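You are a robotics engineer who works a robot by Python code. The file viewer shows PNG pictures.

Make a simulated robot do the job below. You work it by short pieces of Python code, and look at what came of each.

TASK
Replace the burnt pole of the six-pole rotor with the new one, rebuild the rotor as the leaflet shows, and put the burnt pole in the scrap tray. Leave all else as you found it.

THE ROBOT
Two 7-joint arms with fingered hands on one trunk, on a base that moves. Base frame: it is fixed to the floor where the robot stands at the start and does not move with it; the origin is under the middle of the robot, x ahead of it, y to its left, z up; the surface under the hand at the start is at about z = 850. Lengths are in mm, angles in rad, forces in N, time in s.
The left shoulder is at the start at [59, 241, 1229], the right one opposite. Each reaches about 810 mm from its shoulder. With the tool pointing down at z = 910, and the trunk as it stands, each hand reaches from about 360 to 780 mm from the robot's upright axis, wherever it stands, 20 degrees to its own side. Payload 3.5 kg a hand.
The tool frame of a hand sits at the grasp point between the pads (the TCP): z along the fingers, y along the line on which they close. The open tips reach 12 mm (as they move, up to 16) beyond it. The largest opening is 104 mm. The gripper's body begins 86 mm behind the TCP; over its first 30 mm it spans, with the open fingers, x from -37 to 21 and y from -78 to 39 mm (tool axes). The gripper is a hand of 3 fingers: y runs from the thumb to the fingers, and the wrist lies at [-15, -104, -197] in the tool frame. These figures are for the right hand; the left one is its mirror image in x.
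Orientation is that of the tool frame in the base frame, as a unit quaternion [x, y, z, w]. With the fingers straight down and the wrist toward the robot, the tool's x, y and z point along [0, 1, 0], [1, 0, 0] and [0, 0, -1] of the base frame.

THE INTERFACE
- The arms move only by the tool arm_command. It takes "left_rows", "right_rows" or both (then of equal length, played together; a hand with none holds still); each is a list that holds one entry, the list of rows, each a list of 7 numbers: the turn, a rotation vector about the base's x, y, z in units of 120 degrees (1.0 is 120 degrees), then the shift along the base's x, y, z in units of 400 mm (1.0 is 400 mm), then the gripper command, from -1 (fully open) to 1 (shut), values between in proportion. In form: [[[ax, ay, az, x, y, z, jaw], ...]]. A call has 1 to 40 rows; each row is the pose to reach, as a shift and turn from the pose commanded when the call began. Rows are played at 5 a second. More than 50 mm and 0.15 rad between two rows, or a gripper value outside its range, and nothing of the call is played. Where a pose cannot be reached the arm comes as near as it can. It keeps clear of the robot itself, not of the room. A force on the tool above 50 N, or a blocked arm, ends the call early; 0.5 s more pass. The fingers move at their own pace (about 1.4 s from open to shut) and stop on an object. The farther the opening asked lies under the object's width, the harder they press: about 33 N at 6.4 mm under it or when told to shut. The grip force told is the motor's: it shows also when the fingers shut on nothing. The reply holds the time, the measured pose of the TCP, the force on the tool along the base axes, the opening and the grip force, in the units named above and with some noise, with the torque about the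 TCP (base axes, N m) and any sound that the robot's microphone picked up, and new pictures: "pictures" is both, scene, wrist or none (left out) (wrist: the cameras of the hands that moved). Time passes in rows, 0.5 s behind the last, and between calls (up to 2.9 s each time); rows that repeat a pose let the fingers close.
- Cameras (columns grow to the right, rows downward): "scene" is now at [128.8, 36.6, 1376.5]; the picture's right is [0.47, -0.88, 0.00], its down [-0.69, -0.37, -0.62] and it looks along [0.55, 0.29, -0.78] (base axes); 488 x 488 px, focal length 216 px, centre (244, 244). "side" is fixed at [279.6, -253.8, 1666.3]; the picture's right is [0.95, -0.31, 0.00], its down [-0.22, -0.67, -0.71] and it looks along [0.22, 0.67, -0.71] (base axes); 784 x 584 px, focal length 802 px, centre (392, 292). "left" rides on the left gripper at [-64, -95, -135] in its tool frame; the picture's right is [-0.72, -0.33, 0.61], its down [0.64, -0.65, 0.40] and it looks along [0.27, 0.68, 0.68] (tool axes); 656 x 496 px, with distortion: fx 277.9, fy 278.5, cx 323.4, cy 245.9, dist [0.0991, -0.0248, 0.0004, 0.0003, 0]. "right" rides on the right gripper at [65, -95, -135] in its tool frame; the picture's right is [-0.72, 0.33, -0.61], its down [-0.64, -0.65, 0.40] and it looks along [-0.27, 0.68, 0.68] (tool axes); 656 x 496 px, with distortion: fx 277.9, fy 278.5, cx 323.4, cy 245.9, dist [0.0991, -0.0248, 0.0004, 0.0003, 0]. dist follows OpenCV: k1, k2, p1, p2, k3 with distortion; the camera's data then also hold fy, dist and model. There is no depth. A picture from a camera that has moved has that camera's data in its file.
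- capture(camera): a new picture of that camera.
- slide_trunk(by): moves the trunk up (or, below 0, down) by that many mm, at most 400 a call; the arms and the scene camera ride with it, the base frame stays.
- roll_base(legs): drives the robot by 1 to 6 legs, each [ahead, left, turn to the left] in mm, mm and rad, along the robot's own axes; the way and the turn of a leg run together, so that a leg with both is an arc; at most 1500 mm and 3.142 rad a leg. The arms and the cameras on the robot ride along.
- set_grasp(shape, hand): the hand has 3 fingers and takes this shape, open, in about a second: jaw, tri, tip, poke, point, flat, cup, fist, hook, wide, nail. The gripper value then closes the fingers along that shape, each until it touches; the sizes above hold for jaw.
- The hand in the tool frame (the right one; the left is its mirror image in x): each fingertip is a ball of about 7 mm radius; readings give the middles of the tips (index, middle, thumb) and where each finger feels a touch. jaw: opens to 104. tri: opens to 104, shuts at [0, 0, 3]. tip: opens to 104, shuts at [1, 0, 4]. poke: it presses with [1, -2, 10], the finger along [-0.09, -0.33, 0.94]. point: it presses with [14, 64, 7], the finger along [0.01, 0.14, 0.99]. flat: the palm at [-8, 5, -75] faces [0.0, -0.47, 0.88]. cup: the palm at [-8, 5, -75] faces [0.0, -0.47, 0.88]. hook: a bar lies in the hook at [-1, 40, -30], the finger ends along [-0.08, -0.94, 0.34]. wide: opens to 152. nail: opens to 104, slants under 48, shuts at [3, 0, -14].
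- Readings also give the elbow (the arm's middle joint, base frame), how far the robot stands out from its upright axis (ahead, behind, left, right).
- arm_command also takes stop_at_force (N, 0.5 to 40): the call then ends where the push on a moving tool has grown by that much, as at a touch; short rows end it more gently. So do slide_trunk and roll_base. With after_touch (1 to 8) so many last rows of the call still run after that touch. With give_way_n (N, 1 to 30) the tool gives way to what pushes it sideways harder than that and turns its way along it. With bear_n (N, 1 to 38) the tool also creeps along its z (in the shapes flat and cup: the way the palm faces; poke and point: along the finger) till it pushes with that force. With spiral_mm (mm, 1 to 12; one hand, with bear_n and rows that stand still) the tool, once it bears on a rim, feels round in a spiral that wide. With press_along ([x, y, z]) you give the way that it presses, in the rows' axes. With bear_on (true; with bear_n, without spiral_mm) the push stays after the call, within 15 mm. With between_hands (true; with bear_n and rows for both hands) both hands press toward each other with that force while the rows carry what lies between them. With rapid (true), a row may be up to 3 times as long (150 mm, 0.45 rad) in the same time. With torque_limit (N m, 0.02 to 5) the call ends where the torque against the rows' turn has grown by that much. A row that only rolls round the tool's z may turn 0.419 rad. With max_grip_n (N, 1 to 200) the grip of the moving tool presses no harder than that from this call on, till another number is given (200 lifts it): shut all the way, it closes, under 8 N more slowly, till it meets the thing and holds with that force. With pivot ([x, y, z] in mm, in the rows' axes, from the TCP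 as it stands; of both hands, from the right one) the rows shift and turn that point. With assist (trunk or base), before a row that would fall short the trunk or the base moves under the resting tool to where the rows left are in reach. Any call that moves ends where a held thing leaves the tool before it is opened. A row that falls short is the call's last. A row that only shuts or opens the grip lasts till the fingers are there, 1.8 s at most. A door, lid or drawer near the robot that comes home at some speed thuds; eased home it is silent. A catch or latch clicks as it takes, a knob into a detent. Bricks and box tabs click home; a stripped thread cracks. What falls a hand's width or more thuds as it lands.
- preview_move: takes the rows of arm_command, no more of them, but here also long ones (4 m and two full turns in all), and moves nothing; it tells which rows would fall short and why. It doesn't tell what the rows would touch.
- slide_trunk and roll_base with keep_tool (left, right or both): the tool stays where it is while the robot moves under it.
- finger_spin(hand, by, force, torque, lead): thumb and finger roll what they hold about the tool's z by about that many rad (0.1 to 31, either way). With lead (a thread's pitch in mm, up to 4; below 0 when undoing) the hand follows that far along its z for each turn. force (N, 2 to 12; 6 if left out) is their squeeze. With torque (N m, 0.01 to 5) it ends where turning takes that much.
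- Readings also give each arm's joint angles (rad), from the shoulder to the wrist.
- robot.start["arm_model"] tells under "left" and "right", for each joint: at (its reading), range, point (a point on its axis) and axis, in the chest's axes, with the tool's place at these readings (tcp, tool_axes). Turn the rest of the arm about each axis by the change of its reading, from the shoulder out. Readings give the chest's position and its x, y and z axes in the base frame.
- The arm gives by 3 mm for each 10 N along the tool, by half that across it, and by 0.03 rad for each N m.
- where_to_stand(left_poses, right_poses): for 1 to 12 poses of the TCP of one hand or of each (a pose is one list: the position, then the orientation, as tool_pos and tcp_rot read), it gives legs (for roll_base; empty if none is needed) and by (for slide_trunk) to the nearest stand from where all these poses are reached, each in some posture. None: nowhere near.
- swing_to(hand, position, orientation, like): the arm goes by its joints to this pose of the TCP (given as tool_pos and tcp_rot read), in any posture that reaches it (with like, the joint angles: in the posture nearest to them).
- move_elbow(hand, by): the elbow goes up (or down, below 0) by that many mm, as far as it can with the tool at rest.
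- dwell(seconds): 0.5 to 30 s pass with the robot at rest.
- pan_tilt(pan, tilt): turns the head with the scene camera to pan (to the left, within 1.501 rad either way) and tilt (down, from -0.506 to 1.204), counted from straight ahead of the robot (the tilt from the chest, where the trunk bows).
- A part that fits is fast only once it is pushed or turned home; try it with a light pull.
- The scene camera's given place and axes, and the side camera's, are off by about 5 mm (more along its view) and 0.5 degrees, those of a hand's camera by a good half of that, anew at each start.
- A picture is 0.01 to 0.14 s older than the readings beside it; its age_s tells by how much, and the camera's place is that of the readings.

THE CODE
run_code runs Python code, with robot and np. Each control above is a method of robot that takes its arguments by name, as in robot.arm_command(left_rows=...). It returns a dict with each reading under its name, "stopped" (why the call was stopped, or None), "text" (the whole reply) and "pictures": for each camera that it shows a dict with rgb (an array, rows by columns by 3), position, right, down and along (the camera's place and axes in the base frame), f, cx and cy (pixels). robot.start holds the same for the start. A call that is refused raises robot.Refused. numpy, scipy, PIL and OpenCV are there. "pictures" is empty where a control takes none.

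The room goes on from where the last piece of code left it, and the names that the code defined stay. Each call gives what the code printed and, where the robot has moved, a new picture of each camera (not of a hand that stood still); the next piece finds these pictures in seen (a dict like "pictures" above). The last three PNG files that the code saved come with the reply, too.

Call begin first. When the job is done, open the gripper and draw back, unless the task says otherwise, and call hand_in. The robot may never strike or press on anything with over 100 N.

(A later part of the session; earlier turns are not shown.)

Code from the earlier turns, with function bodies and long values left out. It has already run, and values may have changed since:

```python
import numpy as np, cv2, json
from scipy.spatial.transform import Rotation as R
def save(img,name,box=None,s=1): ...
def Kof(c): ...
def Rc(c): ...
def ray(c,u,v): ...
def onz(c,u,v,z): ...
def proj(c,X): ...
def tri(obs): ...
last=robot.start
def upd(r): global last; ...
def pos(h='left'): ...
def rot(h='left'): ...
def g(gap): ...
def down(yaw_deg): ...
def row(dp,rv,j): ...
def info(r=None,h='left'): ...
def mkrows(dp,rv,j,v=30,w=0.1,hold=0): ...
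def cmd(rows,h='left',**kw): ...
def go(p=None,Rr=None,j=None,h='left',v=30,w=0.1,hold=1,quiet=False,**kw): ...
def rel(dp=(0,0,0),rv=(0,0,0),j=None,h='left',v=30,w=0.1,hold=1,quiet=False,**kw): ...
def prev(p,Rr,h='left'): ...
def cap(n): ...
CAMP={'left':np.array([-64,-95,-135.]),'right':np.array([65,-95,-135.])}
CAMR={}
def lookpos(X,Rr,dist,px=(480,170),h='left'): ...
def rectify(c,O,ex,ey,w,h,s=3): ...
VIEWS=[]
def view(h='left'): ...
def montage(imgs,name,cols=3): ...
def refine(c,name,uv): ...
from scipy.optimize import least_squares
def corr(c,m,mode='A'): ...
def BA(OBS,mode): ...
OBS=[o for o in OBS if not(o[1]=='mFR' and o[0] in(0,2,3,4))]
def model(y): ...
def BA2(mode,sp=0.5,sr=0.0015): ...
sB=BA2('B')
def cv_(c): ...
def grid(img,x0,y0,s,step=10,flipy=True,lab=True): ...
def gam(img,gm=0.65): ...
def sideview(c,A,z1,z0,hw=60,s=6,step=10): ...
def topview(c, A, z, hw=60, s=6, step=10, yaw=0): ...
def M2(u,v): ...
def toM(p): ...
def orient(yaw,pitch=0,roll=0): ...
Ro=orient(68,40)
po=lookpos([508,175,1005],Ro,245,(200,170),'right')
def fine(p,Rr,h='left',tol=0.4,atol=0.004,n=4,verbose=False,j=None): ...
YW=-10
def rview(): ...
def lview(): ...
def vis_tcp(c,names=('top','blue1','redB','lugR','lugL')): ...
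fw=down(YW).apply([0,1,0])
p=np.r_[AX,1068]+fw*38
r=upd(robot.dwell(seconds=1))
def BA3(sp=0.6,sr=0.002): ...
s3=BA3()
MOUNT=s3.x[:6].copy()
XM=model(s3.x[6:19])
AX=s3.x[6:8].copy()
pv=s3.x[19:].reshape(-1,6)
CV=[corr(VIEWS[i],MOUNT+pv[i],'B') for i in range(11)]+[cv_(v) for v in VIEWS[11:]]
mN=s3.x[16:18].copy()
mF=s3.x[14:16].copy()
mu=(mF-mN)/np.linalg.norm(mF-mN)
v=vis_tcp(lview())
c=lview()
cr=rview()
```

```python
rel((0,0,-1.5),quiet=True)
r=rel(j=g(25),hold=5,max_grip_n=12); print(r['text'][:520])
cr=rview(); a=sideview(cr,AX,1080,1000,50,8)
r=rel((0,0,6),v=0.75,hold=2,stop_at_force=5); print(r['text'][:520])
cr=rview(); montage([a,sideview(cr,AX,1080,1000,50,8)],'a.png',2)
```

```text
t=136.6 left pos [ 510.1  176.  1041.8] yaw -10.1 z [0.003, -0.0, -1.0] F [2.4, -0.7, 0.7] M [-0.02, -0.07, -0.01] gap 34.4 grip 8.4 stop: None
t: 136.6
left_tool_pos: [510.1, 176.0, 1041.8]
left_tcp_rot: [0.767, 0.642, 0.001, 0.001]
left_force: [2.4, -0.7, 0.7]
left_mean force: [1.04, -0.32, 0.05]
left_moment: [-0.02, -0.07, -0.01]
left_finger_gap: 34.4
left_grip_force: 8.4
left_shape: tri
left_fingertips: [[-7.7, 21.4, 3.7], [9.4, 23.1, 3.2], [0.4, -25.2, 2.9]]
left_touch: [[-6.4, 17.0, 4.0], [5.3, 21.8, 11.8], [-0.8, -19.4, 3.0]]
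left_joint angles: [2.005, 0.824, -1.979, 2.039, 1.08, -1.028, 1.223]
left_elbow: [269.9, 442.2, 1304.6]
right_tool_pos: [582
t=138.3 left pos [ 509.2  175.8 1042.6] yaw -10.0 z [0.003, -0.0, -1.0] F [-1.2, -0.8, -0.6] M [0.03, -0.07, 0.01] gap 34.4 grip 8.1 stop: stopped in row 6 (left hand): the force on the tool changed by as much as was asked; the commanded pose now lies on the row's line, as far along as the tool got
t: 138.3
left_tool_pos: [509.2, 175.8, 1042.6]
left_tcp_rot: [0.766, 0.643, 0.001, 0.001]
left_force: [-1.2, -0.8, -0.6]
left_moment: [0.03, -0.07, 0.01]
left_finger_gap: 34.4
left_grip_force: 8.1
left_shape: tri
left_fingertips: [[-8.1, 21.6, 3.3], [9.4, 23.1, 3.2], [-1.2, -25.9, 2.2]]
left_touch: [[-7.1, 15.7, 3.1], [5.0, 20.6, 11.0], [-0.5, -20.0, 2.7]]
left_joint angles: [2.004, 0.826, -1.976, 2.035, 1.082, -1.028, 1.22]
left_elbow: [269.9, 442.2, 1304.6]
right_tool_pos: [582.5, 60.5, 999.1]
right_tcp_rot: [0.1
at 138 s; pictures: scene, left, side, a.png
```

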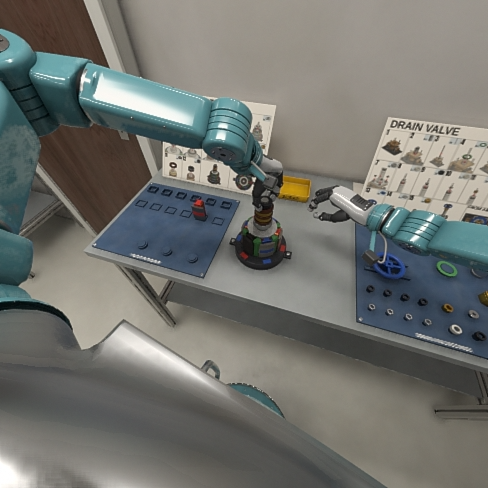

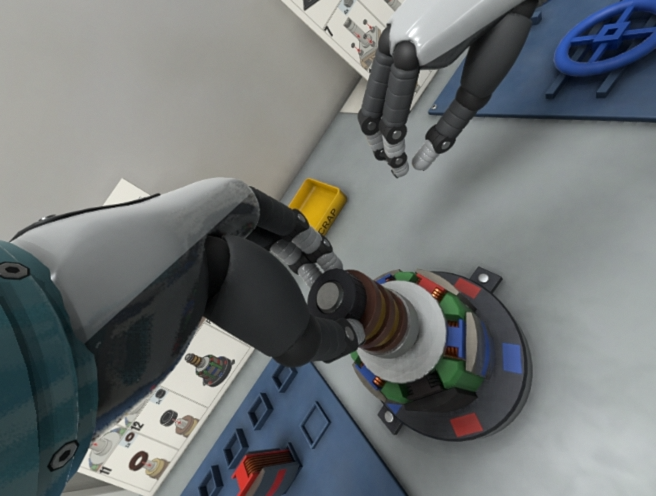

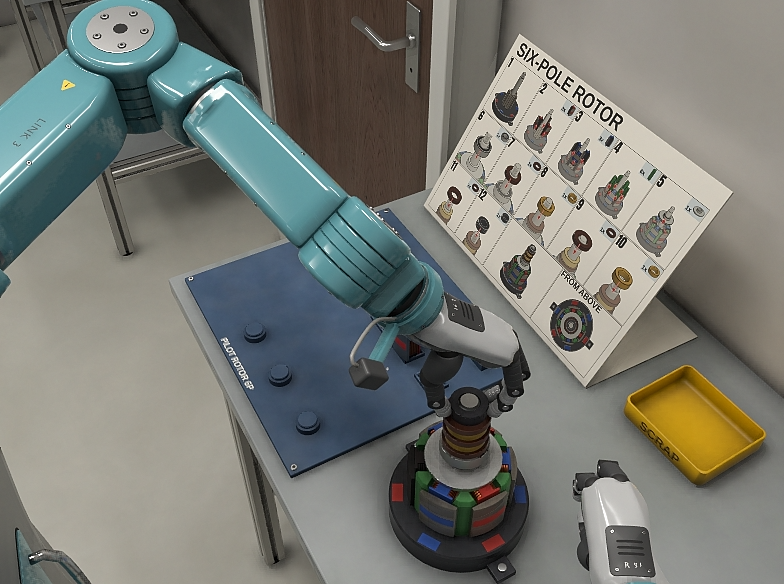

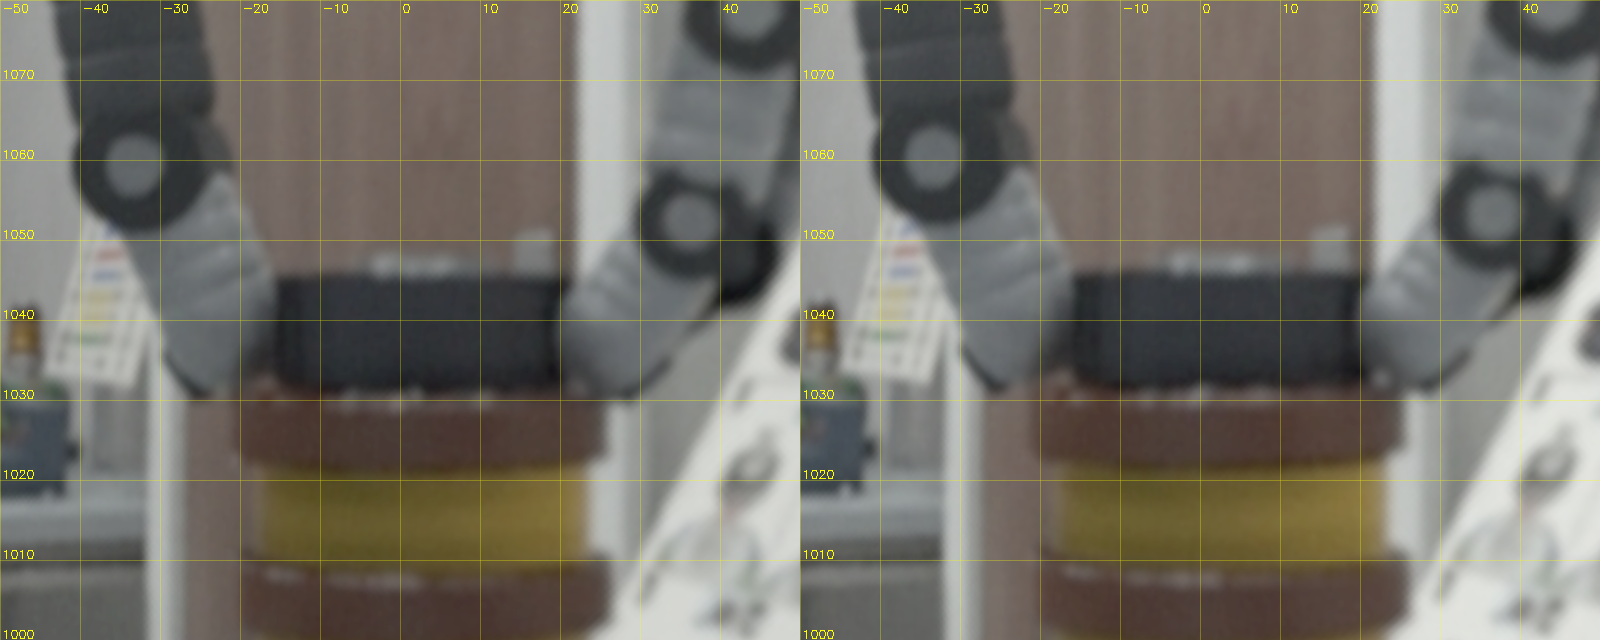

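```python
def touch(r=None):
    r=r or last; print('   tips',r['left_fingertips'],'touch',r.get('left_touch'),'meanF',r.get('left_mean force'),[l for l in r['text'].split('\n') if 'sound' in l or 'heard' in l or 'click' in l])
r=rel(j=g(50),hold=2,quiet=True)
v=vis_tcp(lview(),('top','blue1','redB','lugR','redR')); print(v)
rel(np.r_[AX+fw[:2]*1.0,1044]-v[0],quiet=True)
r=rel(j=g(25),hold=5,max_grip_n=18); touch()
print(vis_tcp(lview(),('top','blue1','redB','lugR','redR')))
r=rel(rv=(0,0,0.3),w=0.03,hold=2,torque_limit=0.3); touch()
cr=rview(); save(sideview(cr,AX,1080,1000,50,8),'a.png')
```

```text
(array([ 509.48,  175.64, 1042.14]), array([ 0.15, -0.07,  0.13]), np.float64(0.13843331984445884))
t=142.3 left pos [ 507.9  175.8 1044.8] yaw -10.0 z [0.0, 0.0, -1.0] F [-0.9, -0.3, 0.7] M [0.0, -0.06, 0.06] gap 30.5 grip 18.3 stop: None
   tips [[-8.7, 22.6, 3.8], [8.4, 21.3, 3.5], [0.0, -23.3, 2.8]] touch [[-8.2, 17.2, 3.4], [7.2, 17.8, 4.1], [1.0, -18.6, 2.8]] meanF [-0.86, 0.21, 0.05] []
(array([ 508.43,  175.26, 1044.32]), array([ 0.16, -0.03,  0.08]), np.float64(0.11000998742420041))
t=145.0 left pos [ 508.4  174.1 1044.2] yaw 2.6 z [0.006, 0.0, -1.0] F [-0.4, 0.9, -0.3] M [-0.01, -0.01, -0.28] gap 28.1 grip 17.4 stop: stopped in row 9 (left hand): the torque grew by the amount asked; the commanded pose is now the measured one
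   tips [[-8.8, 21.5, 4.0], [7.7, 21.9, 4.5], [2.8, -23.2, 3.0]] touch [[-7.7, 17.0, 4.2], [6.2, 17.9, 3.8], [3.0, -17.6, 2.9]] meanF None []
at 145 s; pictures: scene, left, side, a.png
```

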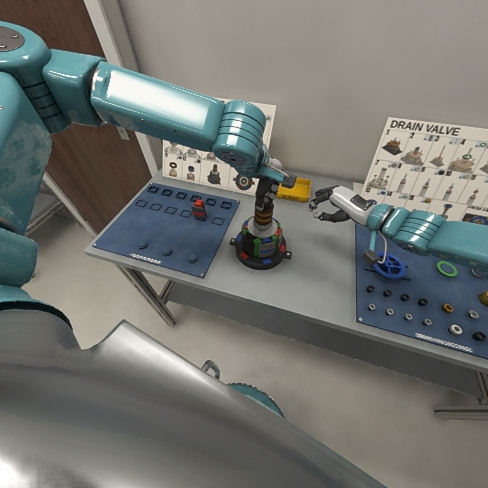

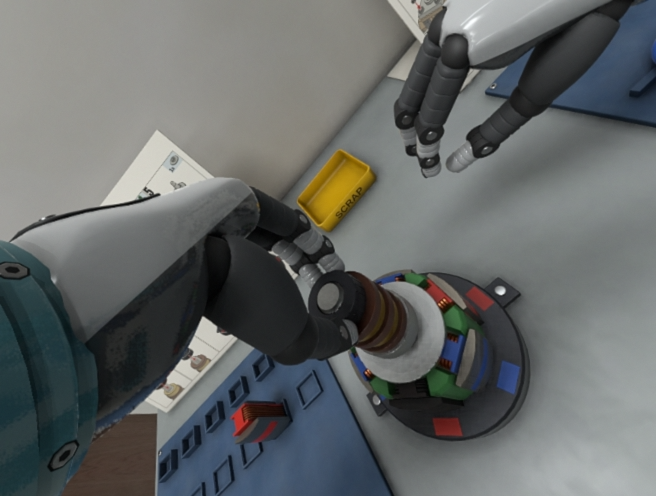

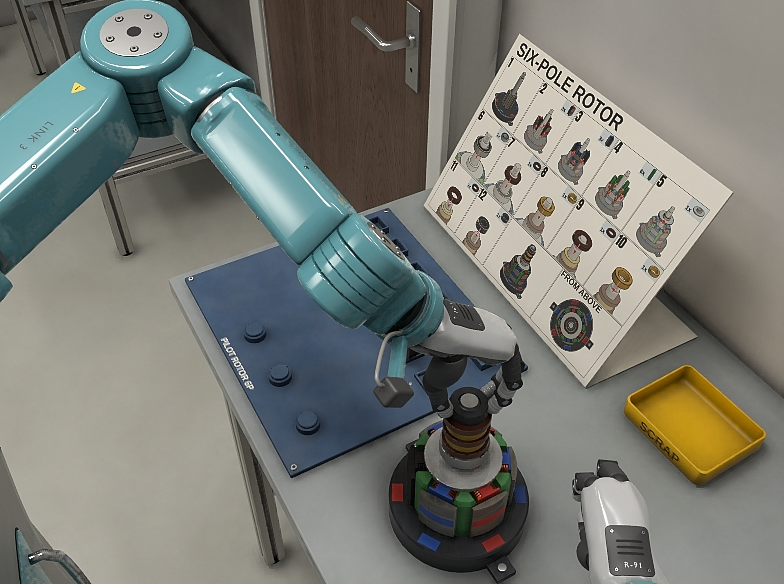

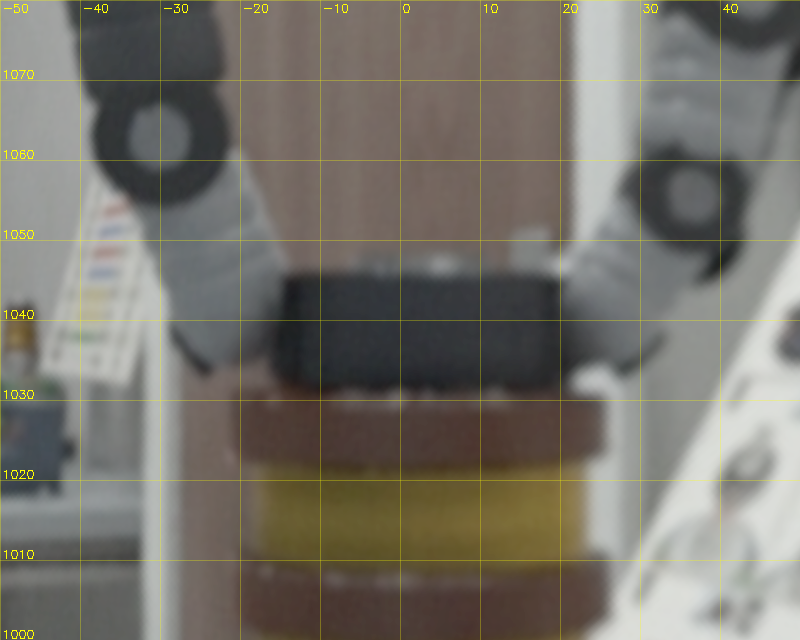

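```python
r=rel(j=g(56),hold=2); 
r=rel((0,0,30),v=15)
S=seen['scene']; c=CV[1]
print([onz(S,*p,860) for p in [(356,212),(487,238)]], onz(c,386,146,860))
print(tri([(S,389,115),(CV[1],243,44),(CV[2],851-656,66)]))
A0=onz(c,386,146,860); 
Rr=orient(-8,22)
ex2=np.array([mu[1],-mu[0],0]); up2=np.array([mu[0]*0.42,mu[1]*0.42,0.907])
X=A0+ex2*200+up2*130; p=lookpos(X,Rr,290,(200,170),'right'); print(X,p,prev(p,Rr,'right'))
```

```text
t=146.7 left pos [ 508.5  173.9 1044.2] yaw 3.1 z [0.001, 0.001, -1.0] F [-0.2, -0.3, 1.1] M [0.01, 0.0, -0.02] gap 55.4 grip 0.0 stop: None
t=147.7 left pos [ 507.4  175.  1074.5] yaw 3.1 z [0.001, 0.001, -1.0] F [-0.3, -0.3, 0.2] M [0.04, 0.02, 0.01] gap 55.4 grip 0.1 stop: None
[array([806.95, -47.98, 860.  ]), array([ 879.63, -438.52,  860.  ])] [798.72 -54.07 860.  ]
(array([ 604.61,   34.54, 1201.46]), [40.6, 48.6, 24.9])
[ 889.11 -240.65  977.91] [ 760.7  -346.36 1018.39] every row is in reach
right fingertips at the last pose, as now bent (base frame): [[773.0, -342.0, 1018.0], [770.0, -359.0, 1018.0], [753.0, -346.0, 1012.0]]
at 148 s; pictures: scene, left, side
```

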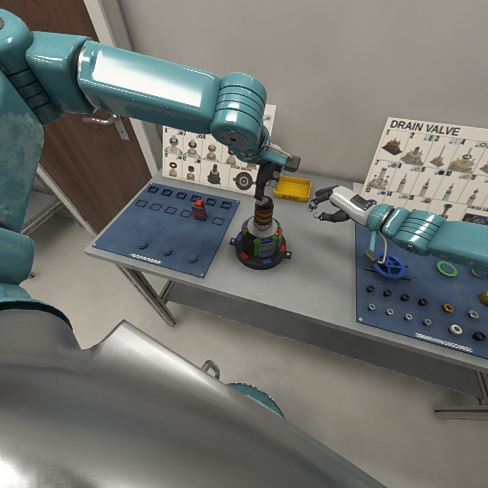

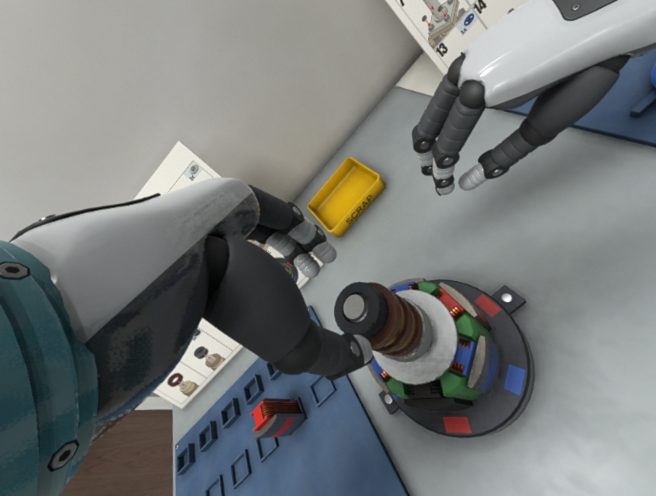

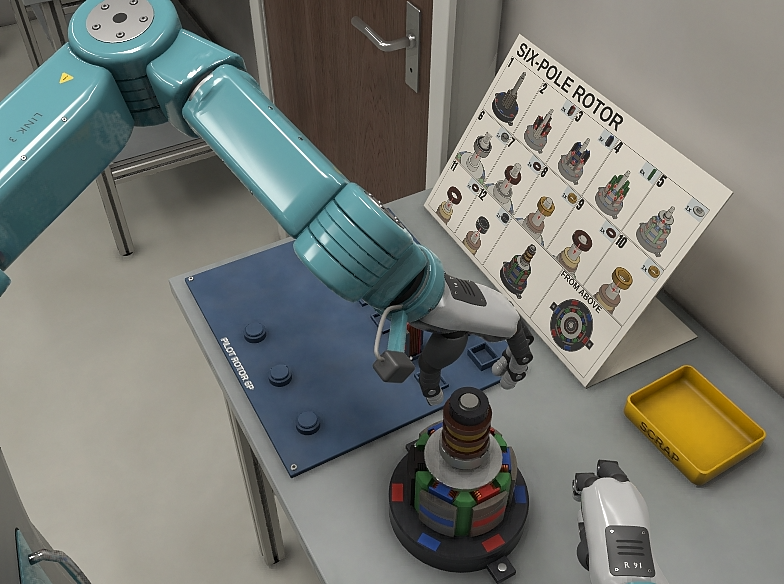

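```python
go(po+[-10,-80,90],Ro,h='right')
go((690,-250,1110),Rr,h='right')
r=go((745,-330,1050),Rr,h='right',v=20)
c=rview()
save(rectify(c,A0+up2*300-ex2*10,ex2,-up2,440,320,3.5),'a.png')
```

```text
t=149.3 right pos [ 574.6  -19.9 1088.8] yaw 67.8 z [0.239, 0.597, -0.766] F [0.4, 0.1, -0.3] M [-0.05, -0.02, 0.01] gap 4.7 grip 0.0 stop: None
t=152.6 right pos [ 690.8 -250.1 1111.4] yaw -7.9 z [0.372, -0.056, -0.927] F [-0.5, 0.3, -0.1] M [0.04, 0.03, 0.01] gap 4.7 grip 0.0 stop: None
t=154.2 right pos [ 745.  -328.3 1051.9] yaw -7.6 z [0.369, -0.053, -0.928] F [0.1, -0.3, -0.3] M [0.01, 0.02, 0.0] gap 4.7 grip 0.1 stop: None
at 154 s; pictures: scene, right, side, a.png
```

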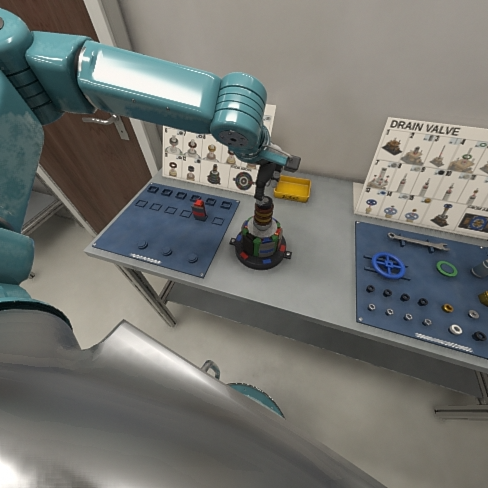

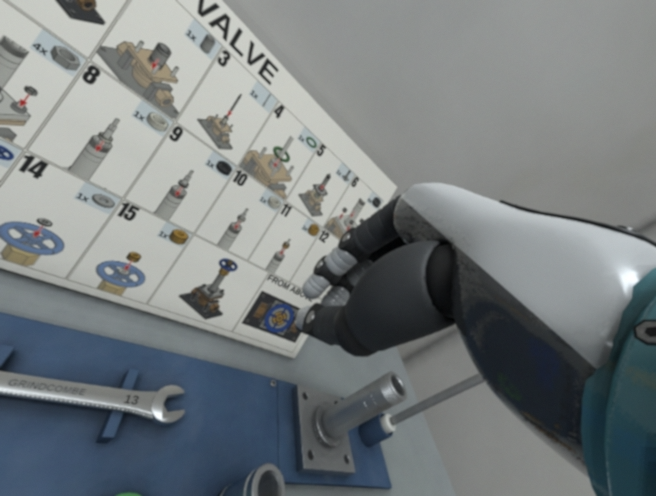

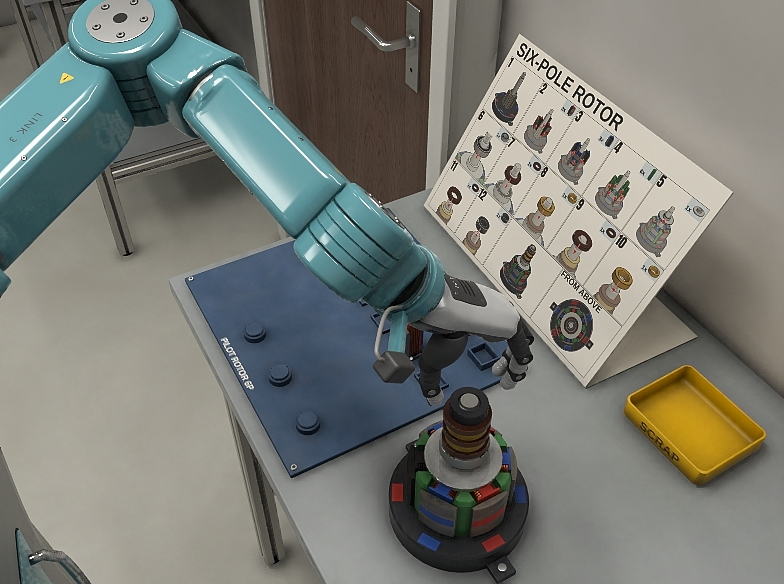

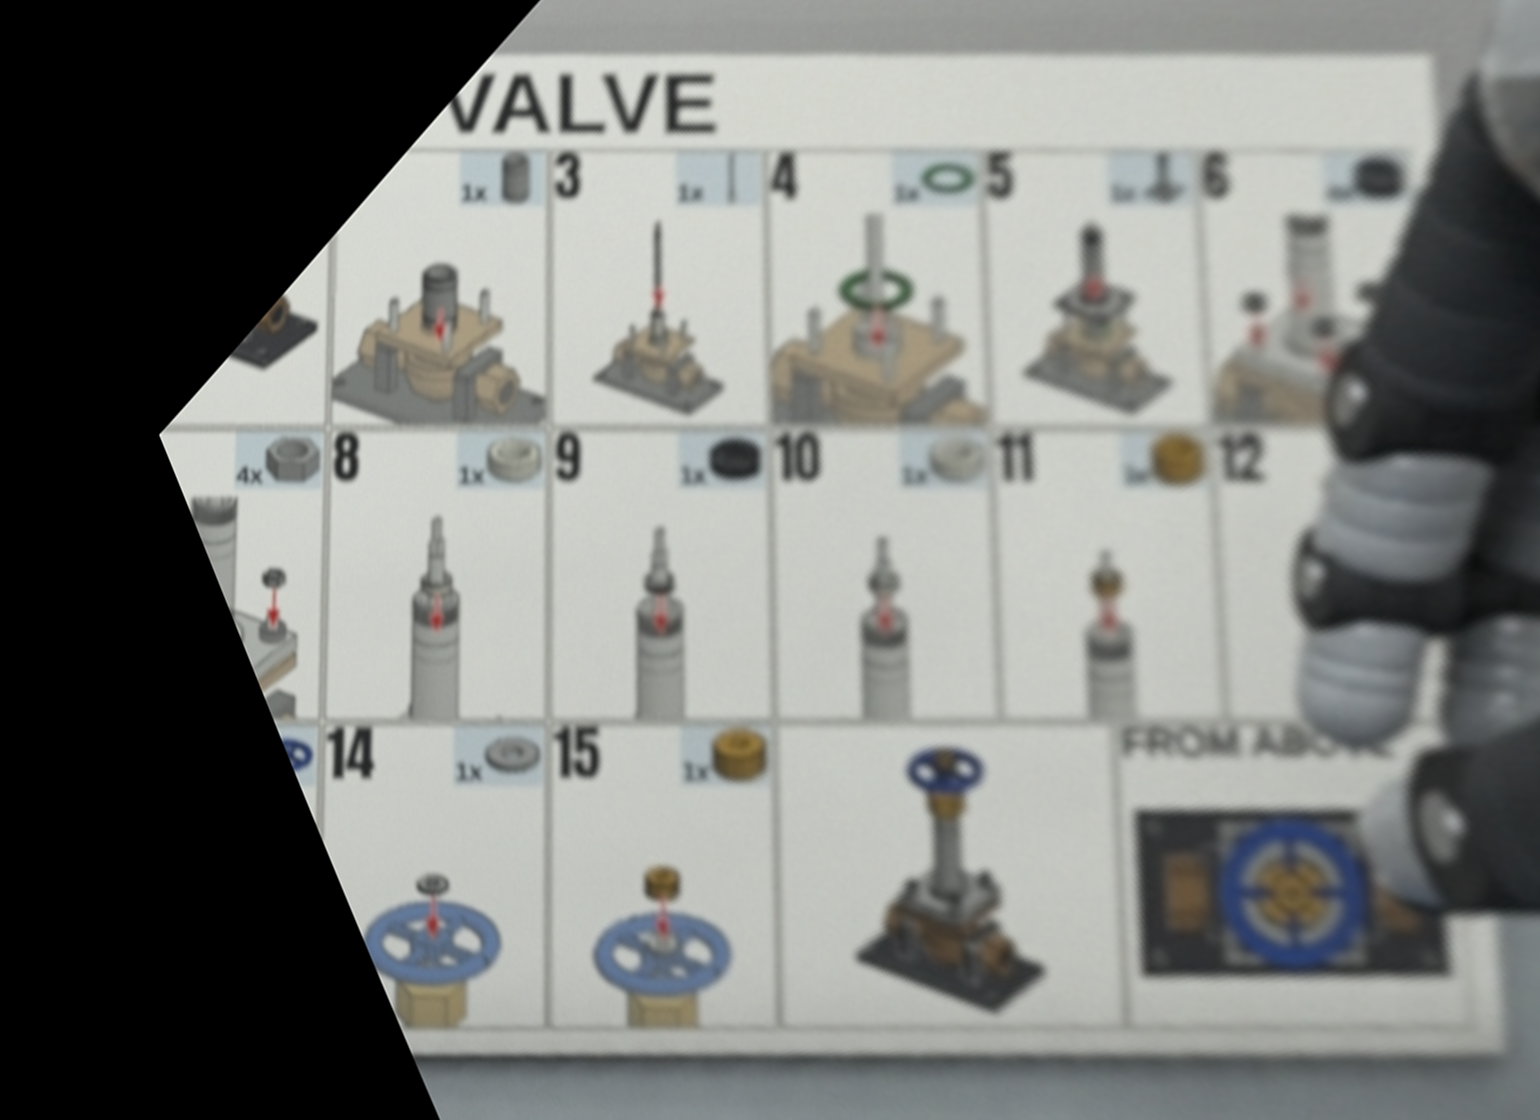

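```python
go((690,-250,1110),Rr,h='right')
go(po+[-10,-80,90],Ro,h='right')
go(po,Ro,h='right',v=20)
RN=('top','blue1','redB','lugR','redR')
def vfix(p,names=RN,n=2,tol=0.7,verbose=True):
    for k in range(n+1):
        v=vis_tcp(lview(),names); e=np.array(p)-v[0]
        if v[2]>0.6 or np.linalg.norm(v[0]-pos())>4: print('vision doubtful',v,pos()); return None
        if np.linalg.norm(e)<tol or k==n: break
        rel(e,v=8,quiet=True)
    if verbose: print('   vis',v[0],v[1],round(v[2],2))
    return v[0]
go(np.r_[AX,1070],down(-30),v=15)
go(np.r_[AX,1044],down(-30),v=8)
save(lview(),'b.png')
vfix(np.r_[AX,1044],('top','blue1','redB','lugL'))
r=rel(j=g(20),hold=5,max_grip_n=32); touch()
r=rel(rv=(0,0,0.6),w=0.03,hold=2,torque_limit=0.7); touch()
cr=rview(); save(sideview(cr,AX,1080,1000,50,8),'a.png')
```

```text
t=155.4 right pos [ 689.6 -251.7 1110.4] yaw -8.3 z [0.374, -0.048, -0.926] F [-0.3, -0.2, 0.6] M [-0.01, 0.0, -0.02] gap 4.7 grip 0.0 stop: None
t=158.6 right pos [ 573.5  -17.1 1089.8] yaw 68.5 z [0.244, 0.593, -0.768] F [0.9, -0.3, -0.4] M [0.01, -0.01, -0.02] gap 4.5 grip 0.0 stop: None
t=160.4 right pos [ 583.3   62.8 1000.7] yaw 67.8 z [0.239, 0.598, -0.765] F [-0.4, 0.3, 1.2] M [-0.02, -0.02, 0.0] gap 4.5 grip 0.0 stop: None
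t=161.9 left pos [ 509.6  176.1 1070. ] yaw -30.2 z [-0.001, -0.005, -1.0] F [-0.5, -0.3, -0.5] M [0.02, -0.03, 0.01] gap 55.4 grip 0.0 stop: None
t=163.3 left pos [ 507.9  174.6 1043.5] yaw -30.2 z [-0.002, 0.003, -1.0] F [1.1, 0.0, -0.7] M [-0.05, 0.0, 0.03] gap 55.4 grip 0.1 stop: None
   vis [ 507.88  175.24 1044.06] [0.11 0.04 0.05] 0.08
t=166.4 left pos [ 508.   175.6 1043.1] yaw -30.2 z [-0.002, 0.003, -1.0] F [-0.6, 0.5, 0.2] M [-0.02, 0.0, 0.04] gap 25.5 grip 30.3 stop: None
   tips [[-9.8, 21.8, 3.8], [9.4, 20.9, 4.0], [-0.5, -23.7, 3.8]] touch [[-8.8, 17.8, 4.1], [7.2, 18.2, 4.1], [-0.2, -17.9, 2.9]] meanF [-0.06, 0.17, 0.01] []
t=171.5 left pos [ 508.5  175.3 1043.3] yaw 4.1 z [-0.004, 0.004, -1.0] F [0.7, 1.9, -0.3] M [0.02, 0.0, 0.01] gap 25.0 grip 25.2 stop: None
   tips [[-9.3, 20.9, 4.0], [10.5, 21.7, 4.0], [-0.5, -23.7, 3.8]] touch [[-7.9, 16.9, 3.8], [7.9, 16.9, 4.4], [0.1, -19.3, 2.9]] meanF [0.25, 2.35, 0.15] []
at 172 s; pictures: scene, right, left, side, b.png, a.png
```

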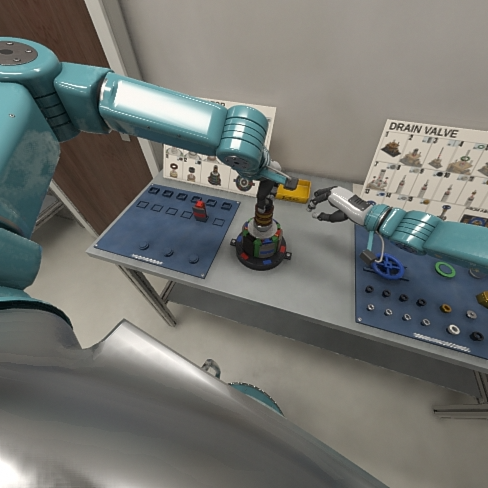

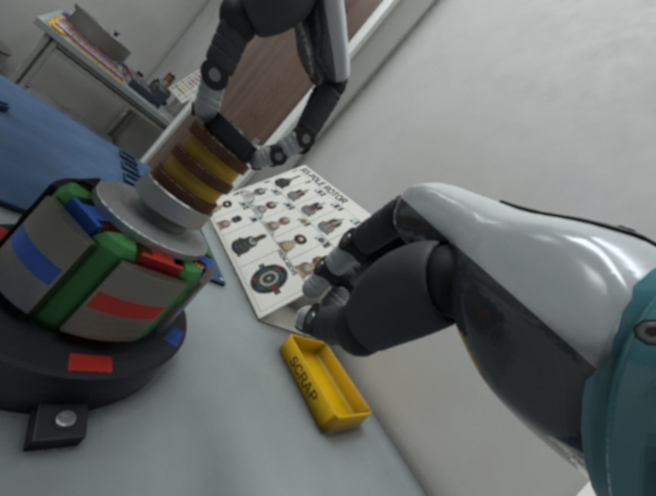

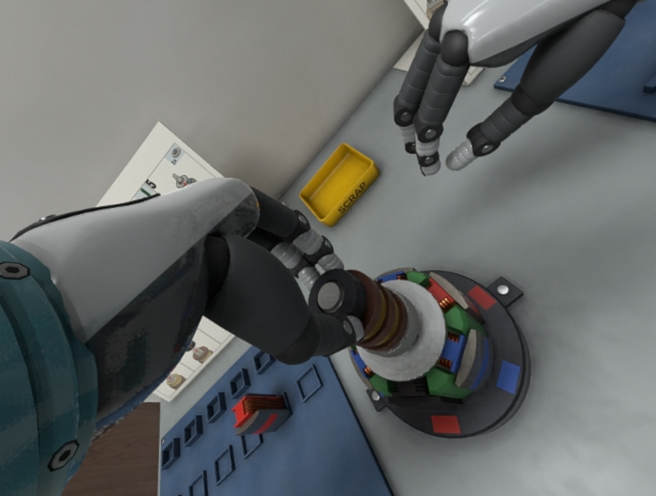

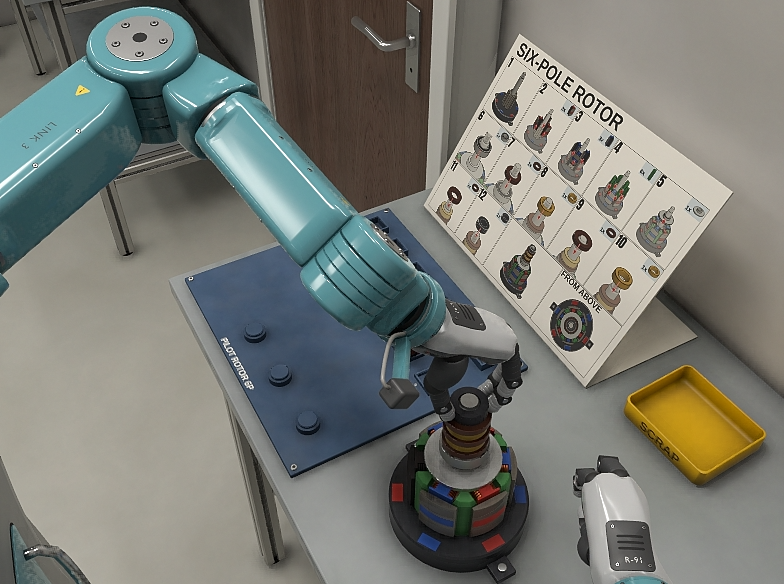

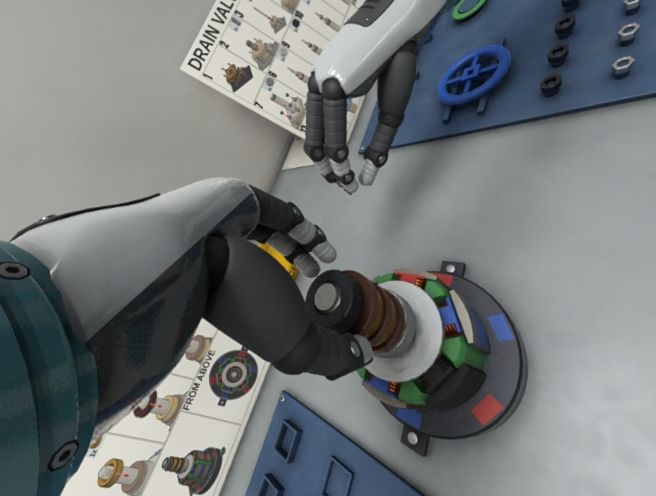

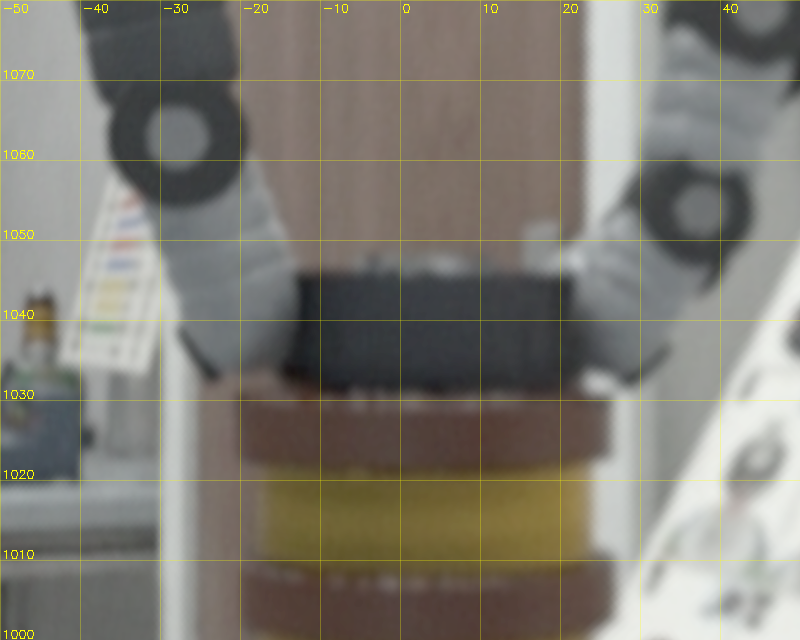

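```python
def yaw(h='left'):
    M=rot(h).as_matrix(); return np.degrees(np.arctan2(M[1,1],M[0,1]))
def nut_z(show=False):
    cr=rview(); d=AX-cr['position'][:2]; d/=np.linalg.norm(d); ex=np.array([d[1],-d[0],0])
    im=rectify(cr,np.r_[AX-d*17,1075]-ex*30,ex,[0,0,-1.],60,80,8); return im
ims=[grid(gam(nut_z()),-30,1075,8,5)]
TURN=34.
def stroke(deg,dz=0.,tl=0.4):
    global TURN
    y0=yaw(); r=rel((0,0,dz),(0,0,np.radians(deg)),w=0.14,hold=1,torque_limit=tl,quiet=True); TURN+=yaw()-y0
    info(r); return r
def regrip(y,z,force=12):
    rel(j=g(50),hold=2,quiet=True)
    go(np.r_[AX,z],down(y),w=0.14,quiet=True)
    vfix(np.r_[AX+down(y).apply([0,1,0])[:2]*0.5,z],('blue1','redB','lugL') if y<-20 else ('blue1','redB','lugR','redR'),n=1,tol=1.0,verbose=False)
    return rel(j=g(20),hold=4,max_grip_n=force,quiet=True)
stroke(60,0.3)
for k in range(3):
    regrip(-55,1044.5+0.6*k); stroke(120,0.6); print(TURN)
ims.append(grid(gam(nut_z()),-30,1075,8,5)); montage(ims,'a.png',2)
```

```text
t=173.8 left pos [ 508.3  175.7 1043.5] yaw 64.2 z [-0.004, -0.001, -1.0] F [1.9, -1.6, 0.6] M [0.03, -0.01, -0.03] gap 25.0 grip 25.6 stop: None
t=184.9 left pos [ 508.2  174.  1044. ] yaw 65.4 z [0.003, 0.005, -1.0] F [0.4, 2.5, 2.1] M [0.02, -0.03, -0.03] gap 31.0 grip 12.2 stop: None
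214.22666929040582
t=195.9 left pos [ 508.7  174.7 1045.1] yaw 65.0 z [-0.001, -0.006, -1.0] F [-1.2, 1.3, 0.4] M [0.04, 0.01, -0.06] gap 31.3 grip 12.1 stop: None
334.21112989619786
t=206.9 left pos [ 508.   174.8 1045.4] yaw 65.2 z [0.005, 0.003, -1.0] F [-3.2, 1.8, 0.7] M [0.04, 0.0, -0.05] gap 30.5 grip 12.7 stop: None
454.11447151381486
at 207 s; pictures: scene, left, side, a.png
```

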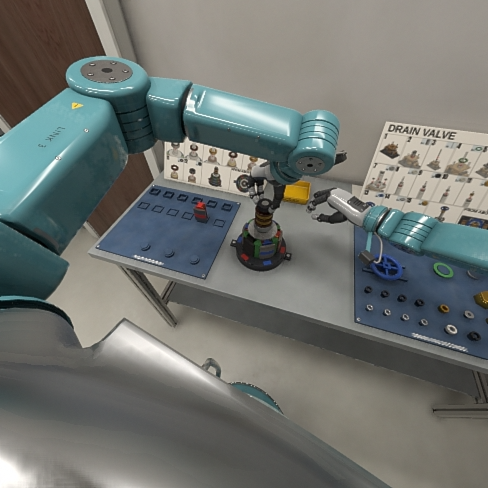

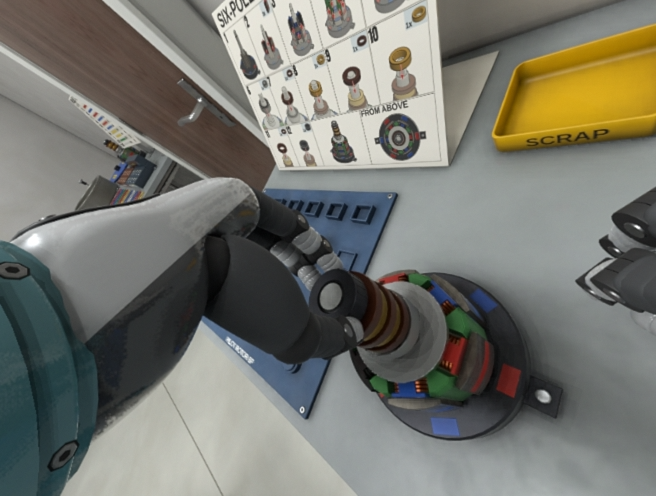

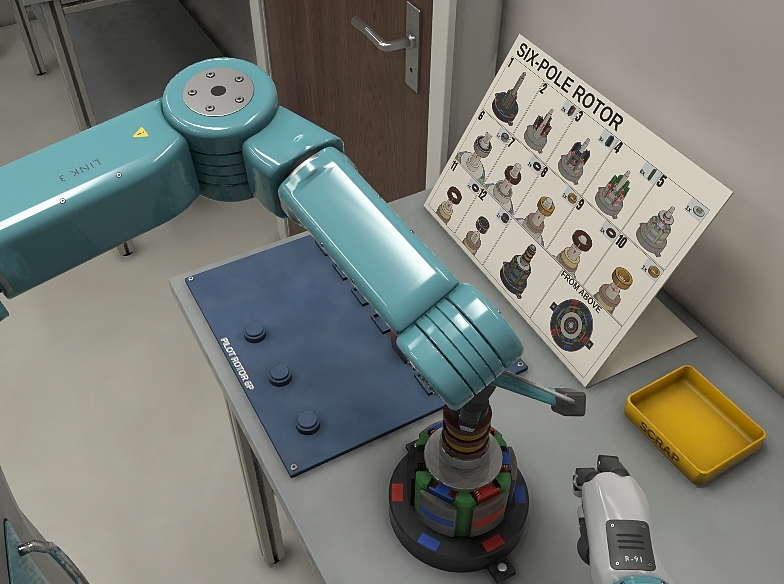

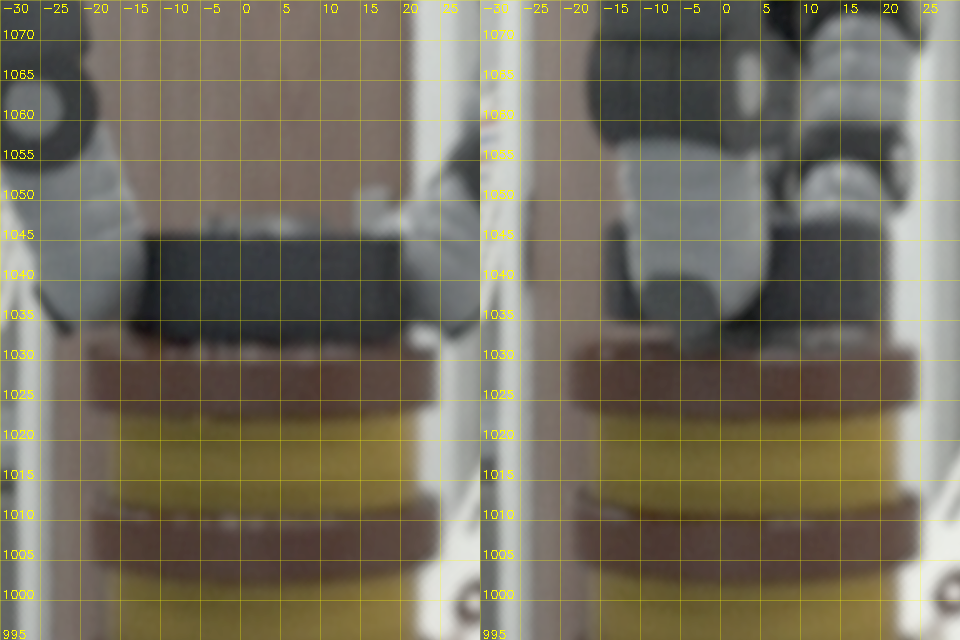

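```python
PITCH=1.75
def pulltest(d=6):
    z0=pos()[2]
    r=rel((0,0,d),v=1.0,hold=2,stop_at_force=3.5,quiet=True)
    free=r['stopped'] is None
    print('   pull dz %.1f'%(pos()[2]-z0),'free' if free else 'held',r['left_force'],r['left_finger_gap'])
    return free
ims=[]
for k in range(6):
    if pulltest(): break
    regrip(-55,1044+PITCH*TURN/360)
    if k%3==0: ims.append(grid(gam(nut_z()),-30,1075,8,5)); print('pic at',TURN)
    r=stroke(120,PITCH/3); print(TURN)
    if r['stopped']: break
ims.append(grid(gam(nut_z()),-30,1075,8,5)); montage(ims,'a.png',3)
```

```text
pull dz 0.1 held [-1.6, 2.9, -0.5] 30.3
pic at 454.11447151381486
t=219.3 left pos [ 507.5  174.8 1045.9] yaw 65.3 z [0.004, -0.001, -1.0] F [-3.9, -1.7, 0.8] M [0.0, 0.01, -0.05] gap 31.9 grip 11.7 stop: None
574.0203265111313
   pull dz -0.1 held [-4.7, 1.7, 0.2] 31.9
t=232.4 left pos [ 509.6  175.6 1047.2] yaw 65.0 z [-0.005, -0.005, -1.0] F [2.3, 1.2, -0.6] M [0.03, 0.01, -0.01] gap 32.3 grip 11.6 stop: None
694.0052046417597
   pull dz 0.1 held [2.4, 0.7, 0.2] 31.7
t=244.2 left pos [ 509.2  174.4 1047.4] yaw 65.2 z [0.003, -0.005, -1.0] F [-2.4, 0.5, -0.3] M [-0.03, 0.05, -0.02] gap 31.2 grip 12.2 stop: None
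814.0165169369341
   pull dz 0.2 held [-1.5, -0.1, -0.9] 30.7
pic at 814.0165169369341
t=256.4 left pos [ 508.5  174.4 1048.5] yaw 65.2 z [0.003, 0.003, -1.0] F [-0.4, -0.6, 0.0] M [0.06, -0.01, -0.05] gap 31.3 grip 12.1 stop: None
933.9197052337538
   pull dz 0.0 held [-1.1, 0.0, 0.8] 31.3
t=268.8 left pos [ 507.9  175.3 1049.8] yaw 64.8 z [-0.002, -0.002, -1.0] F [0.4, 0.7, -0.1] M [0.03, -0.03, -0.06] gap 32.0 grip 11.8 stop: None
1053.8244963330947
   pull dz -0.9 held [-0.2, 0.0, -0.2] 31.4
t=280.9 left pos [ 509.2  173.8 1049.8] yaw 65.4 z [0.003, 0.005, -1.0] F [0.8, 2.9, -0.7] M [0.01, 0.0, -0.05] gap 28.8 grip 12.2 stop: None
1173.9515097747126
at 281 s; pictures: scene, left, side, a.png
```

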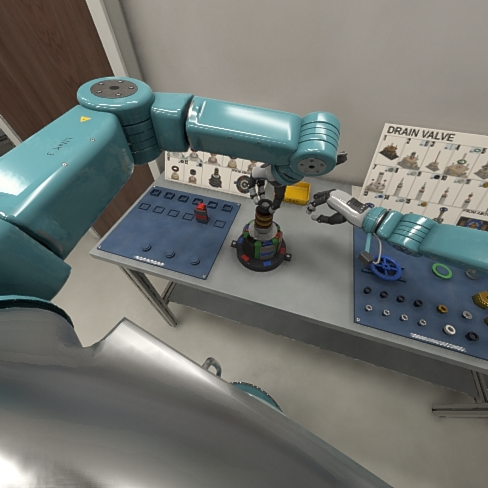

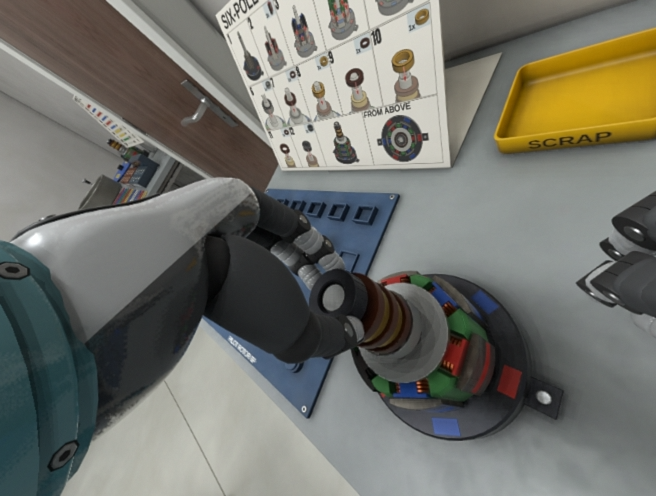

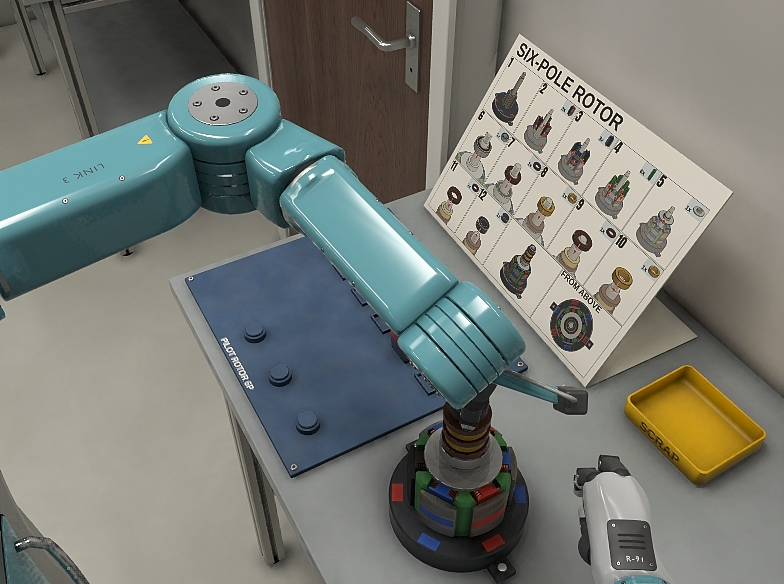

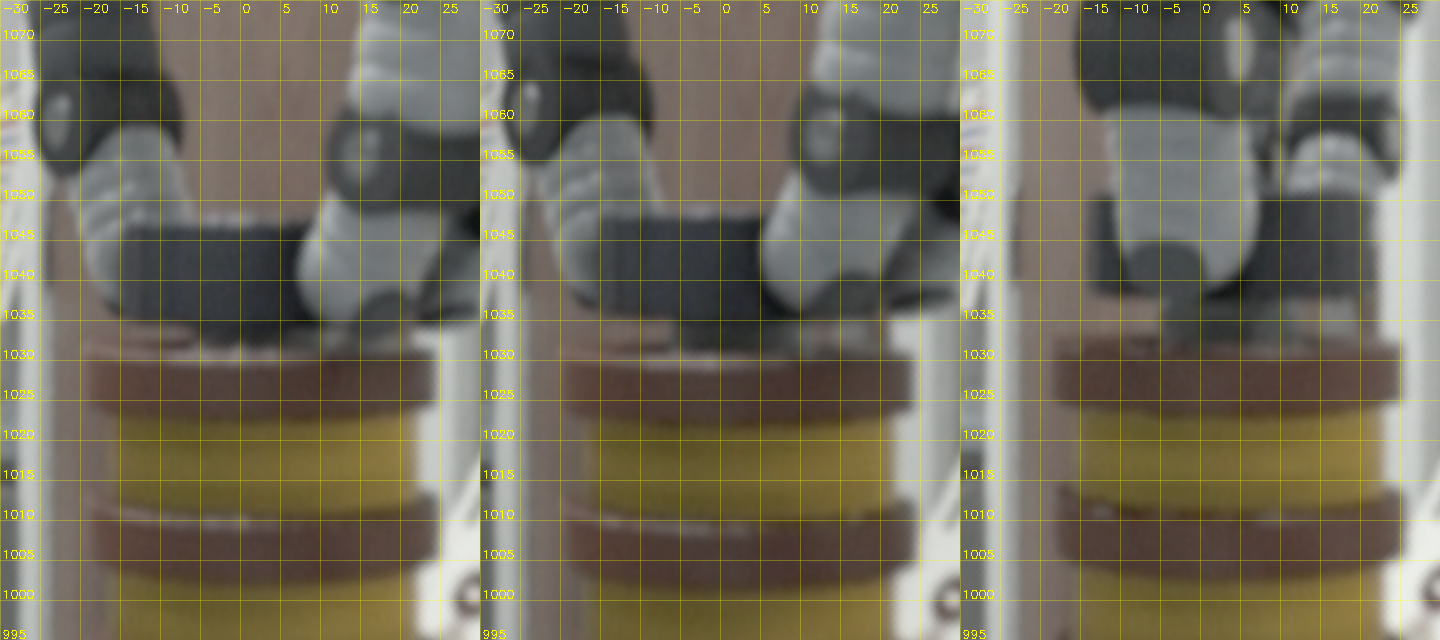

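```python
PITCH=1.55
ims=[];free=False
for k in range(12):
    if pulltest(): free=True; break
    regrip(-55,1044+PITCH*TURN/360)
    r=stroke(120,PITCH/3); print(TURN)
    if k%3==2: ims.append(grid(gam(nut_z()),-30,1075,8,5))
    if r['stopped']: break
ims.append(grid(gam(nut_z()),-30,1075,8,5)); montage(ims,'a.png',3); print(free,last['chest position'],last['left_joint angles'])
```

```text
pull dz -0.2 held [2.4, 2.1, 0.0] 30.4
t=293.1 left pos [ 507.   174.  1048.2] yaw 64.6 z [-0.0, -0.002, -1.0] F [-2.7, 2.4, 1.1] M [0.0, 0.0, -0.04] gap 31.3 grip 12.3 stop: None
1293.6080947030082
   pull dz 0.1 held [-3.2, 3.8, -0.3] 31.1
t=305.5 left pos [ 508.1  174.9 1049.6] yaw 65.0 z [0.0, 0.0, -1.0] F [0.2, 0.3, 0.1] M [0.01, -0.05, -0.06] gap 31.5 grip 11.3 stop: None
1413.4837568483008
   pull dz -1.8 held [-0.7, -0.7, -0.6] 31.5
t=317.9 left pos [ 509.5  173.1 1050.5] yaw 65.2 z [-0.002, -0.002, -1.0] F [-0.1, 0.1, -0.4] M [-0.01, 0.01, 0.01] gap 32.8 grip 12.1 stop: None
1533.6399530732353
   pull dz 3.4 free [-0.2, 1.2, -1.1] 32.8
True [28.5, -0.4, 1274.1] [1.794, 0.405, -1.824, 1.667, 1.239, -1.831, 2.354]
at 320 s; pictures: scene, left, side, a.png
```

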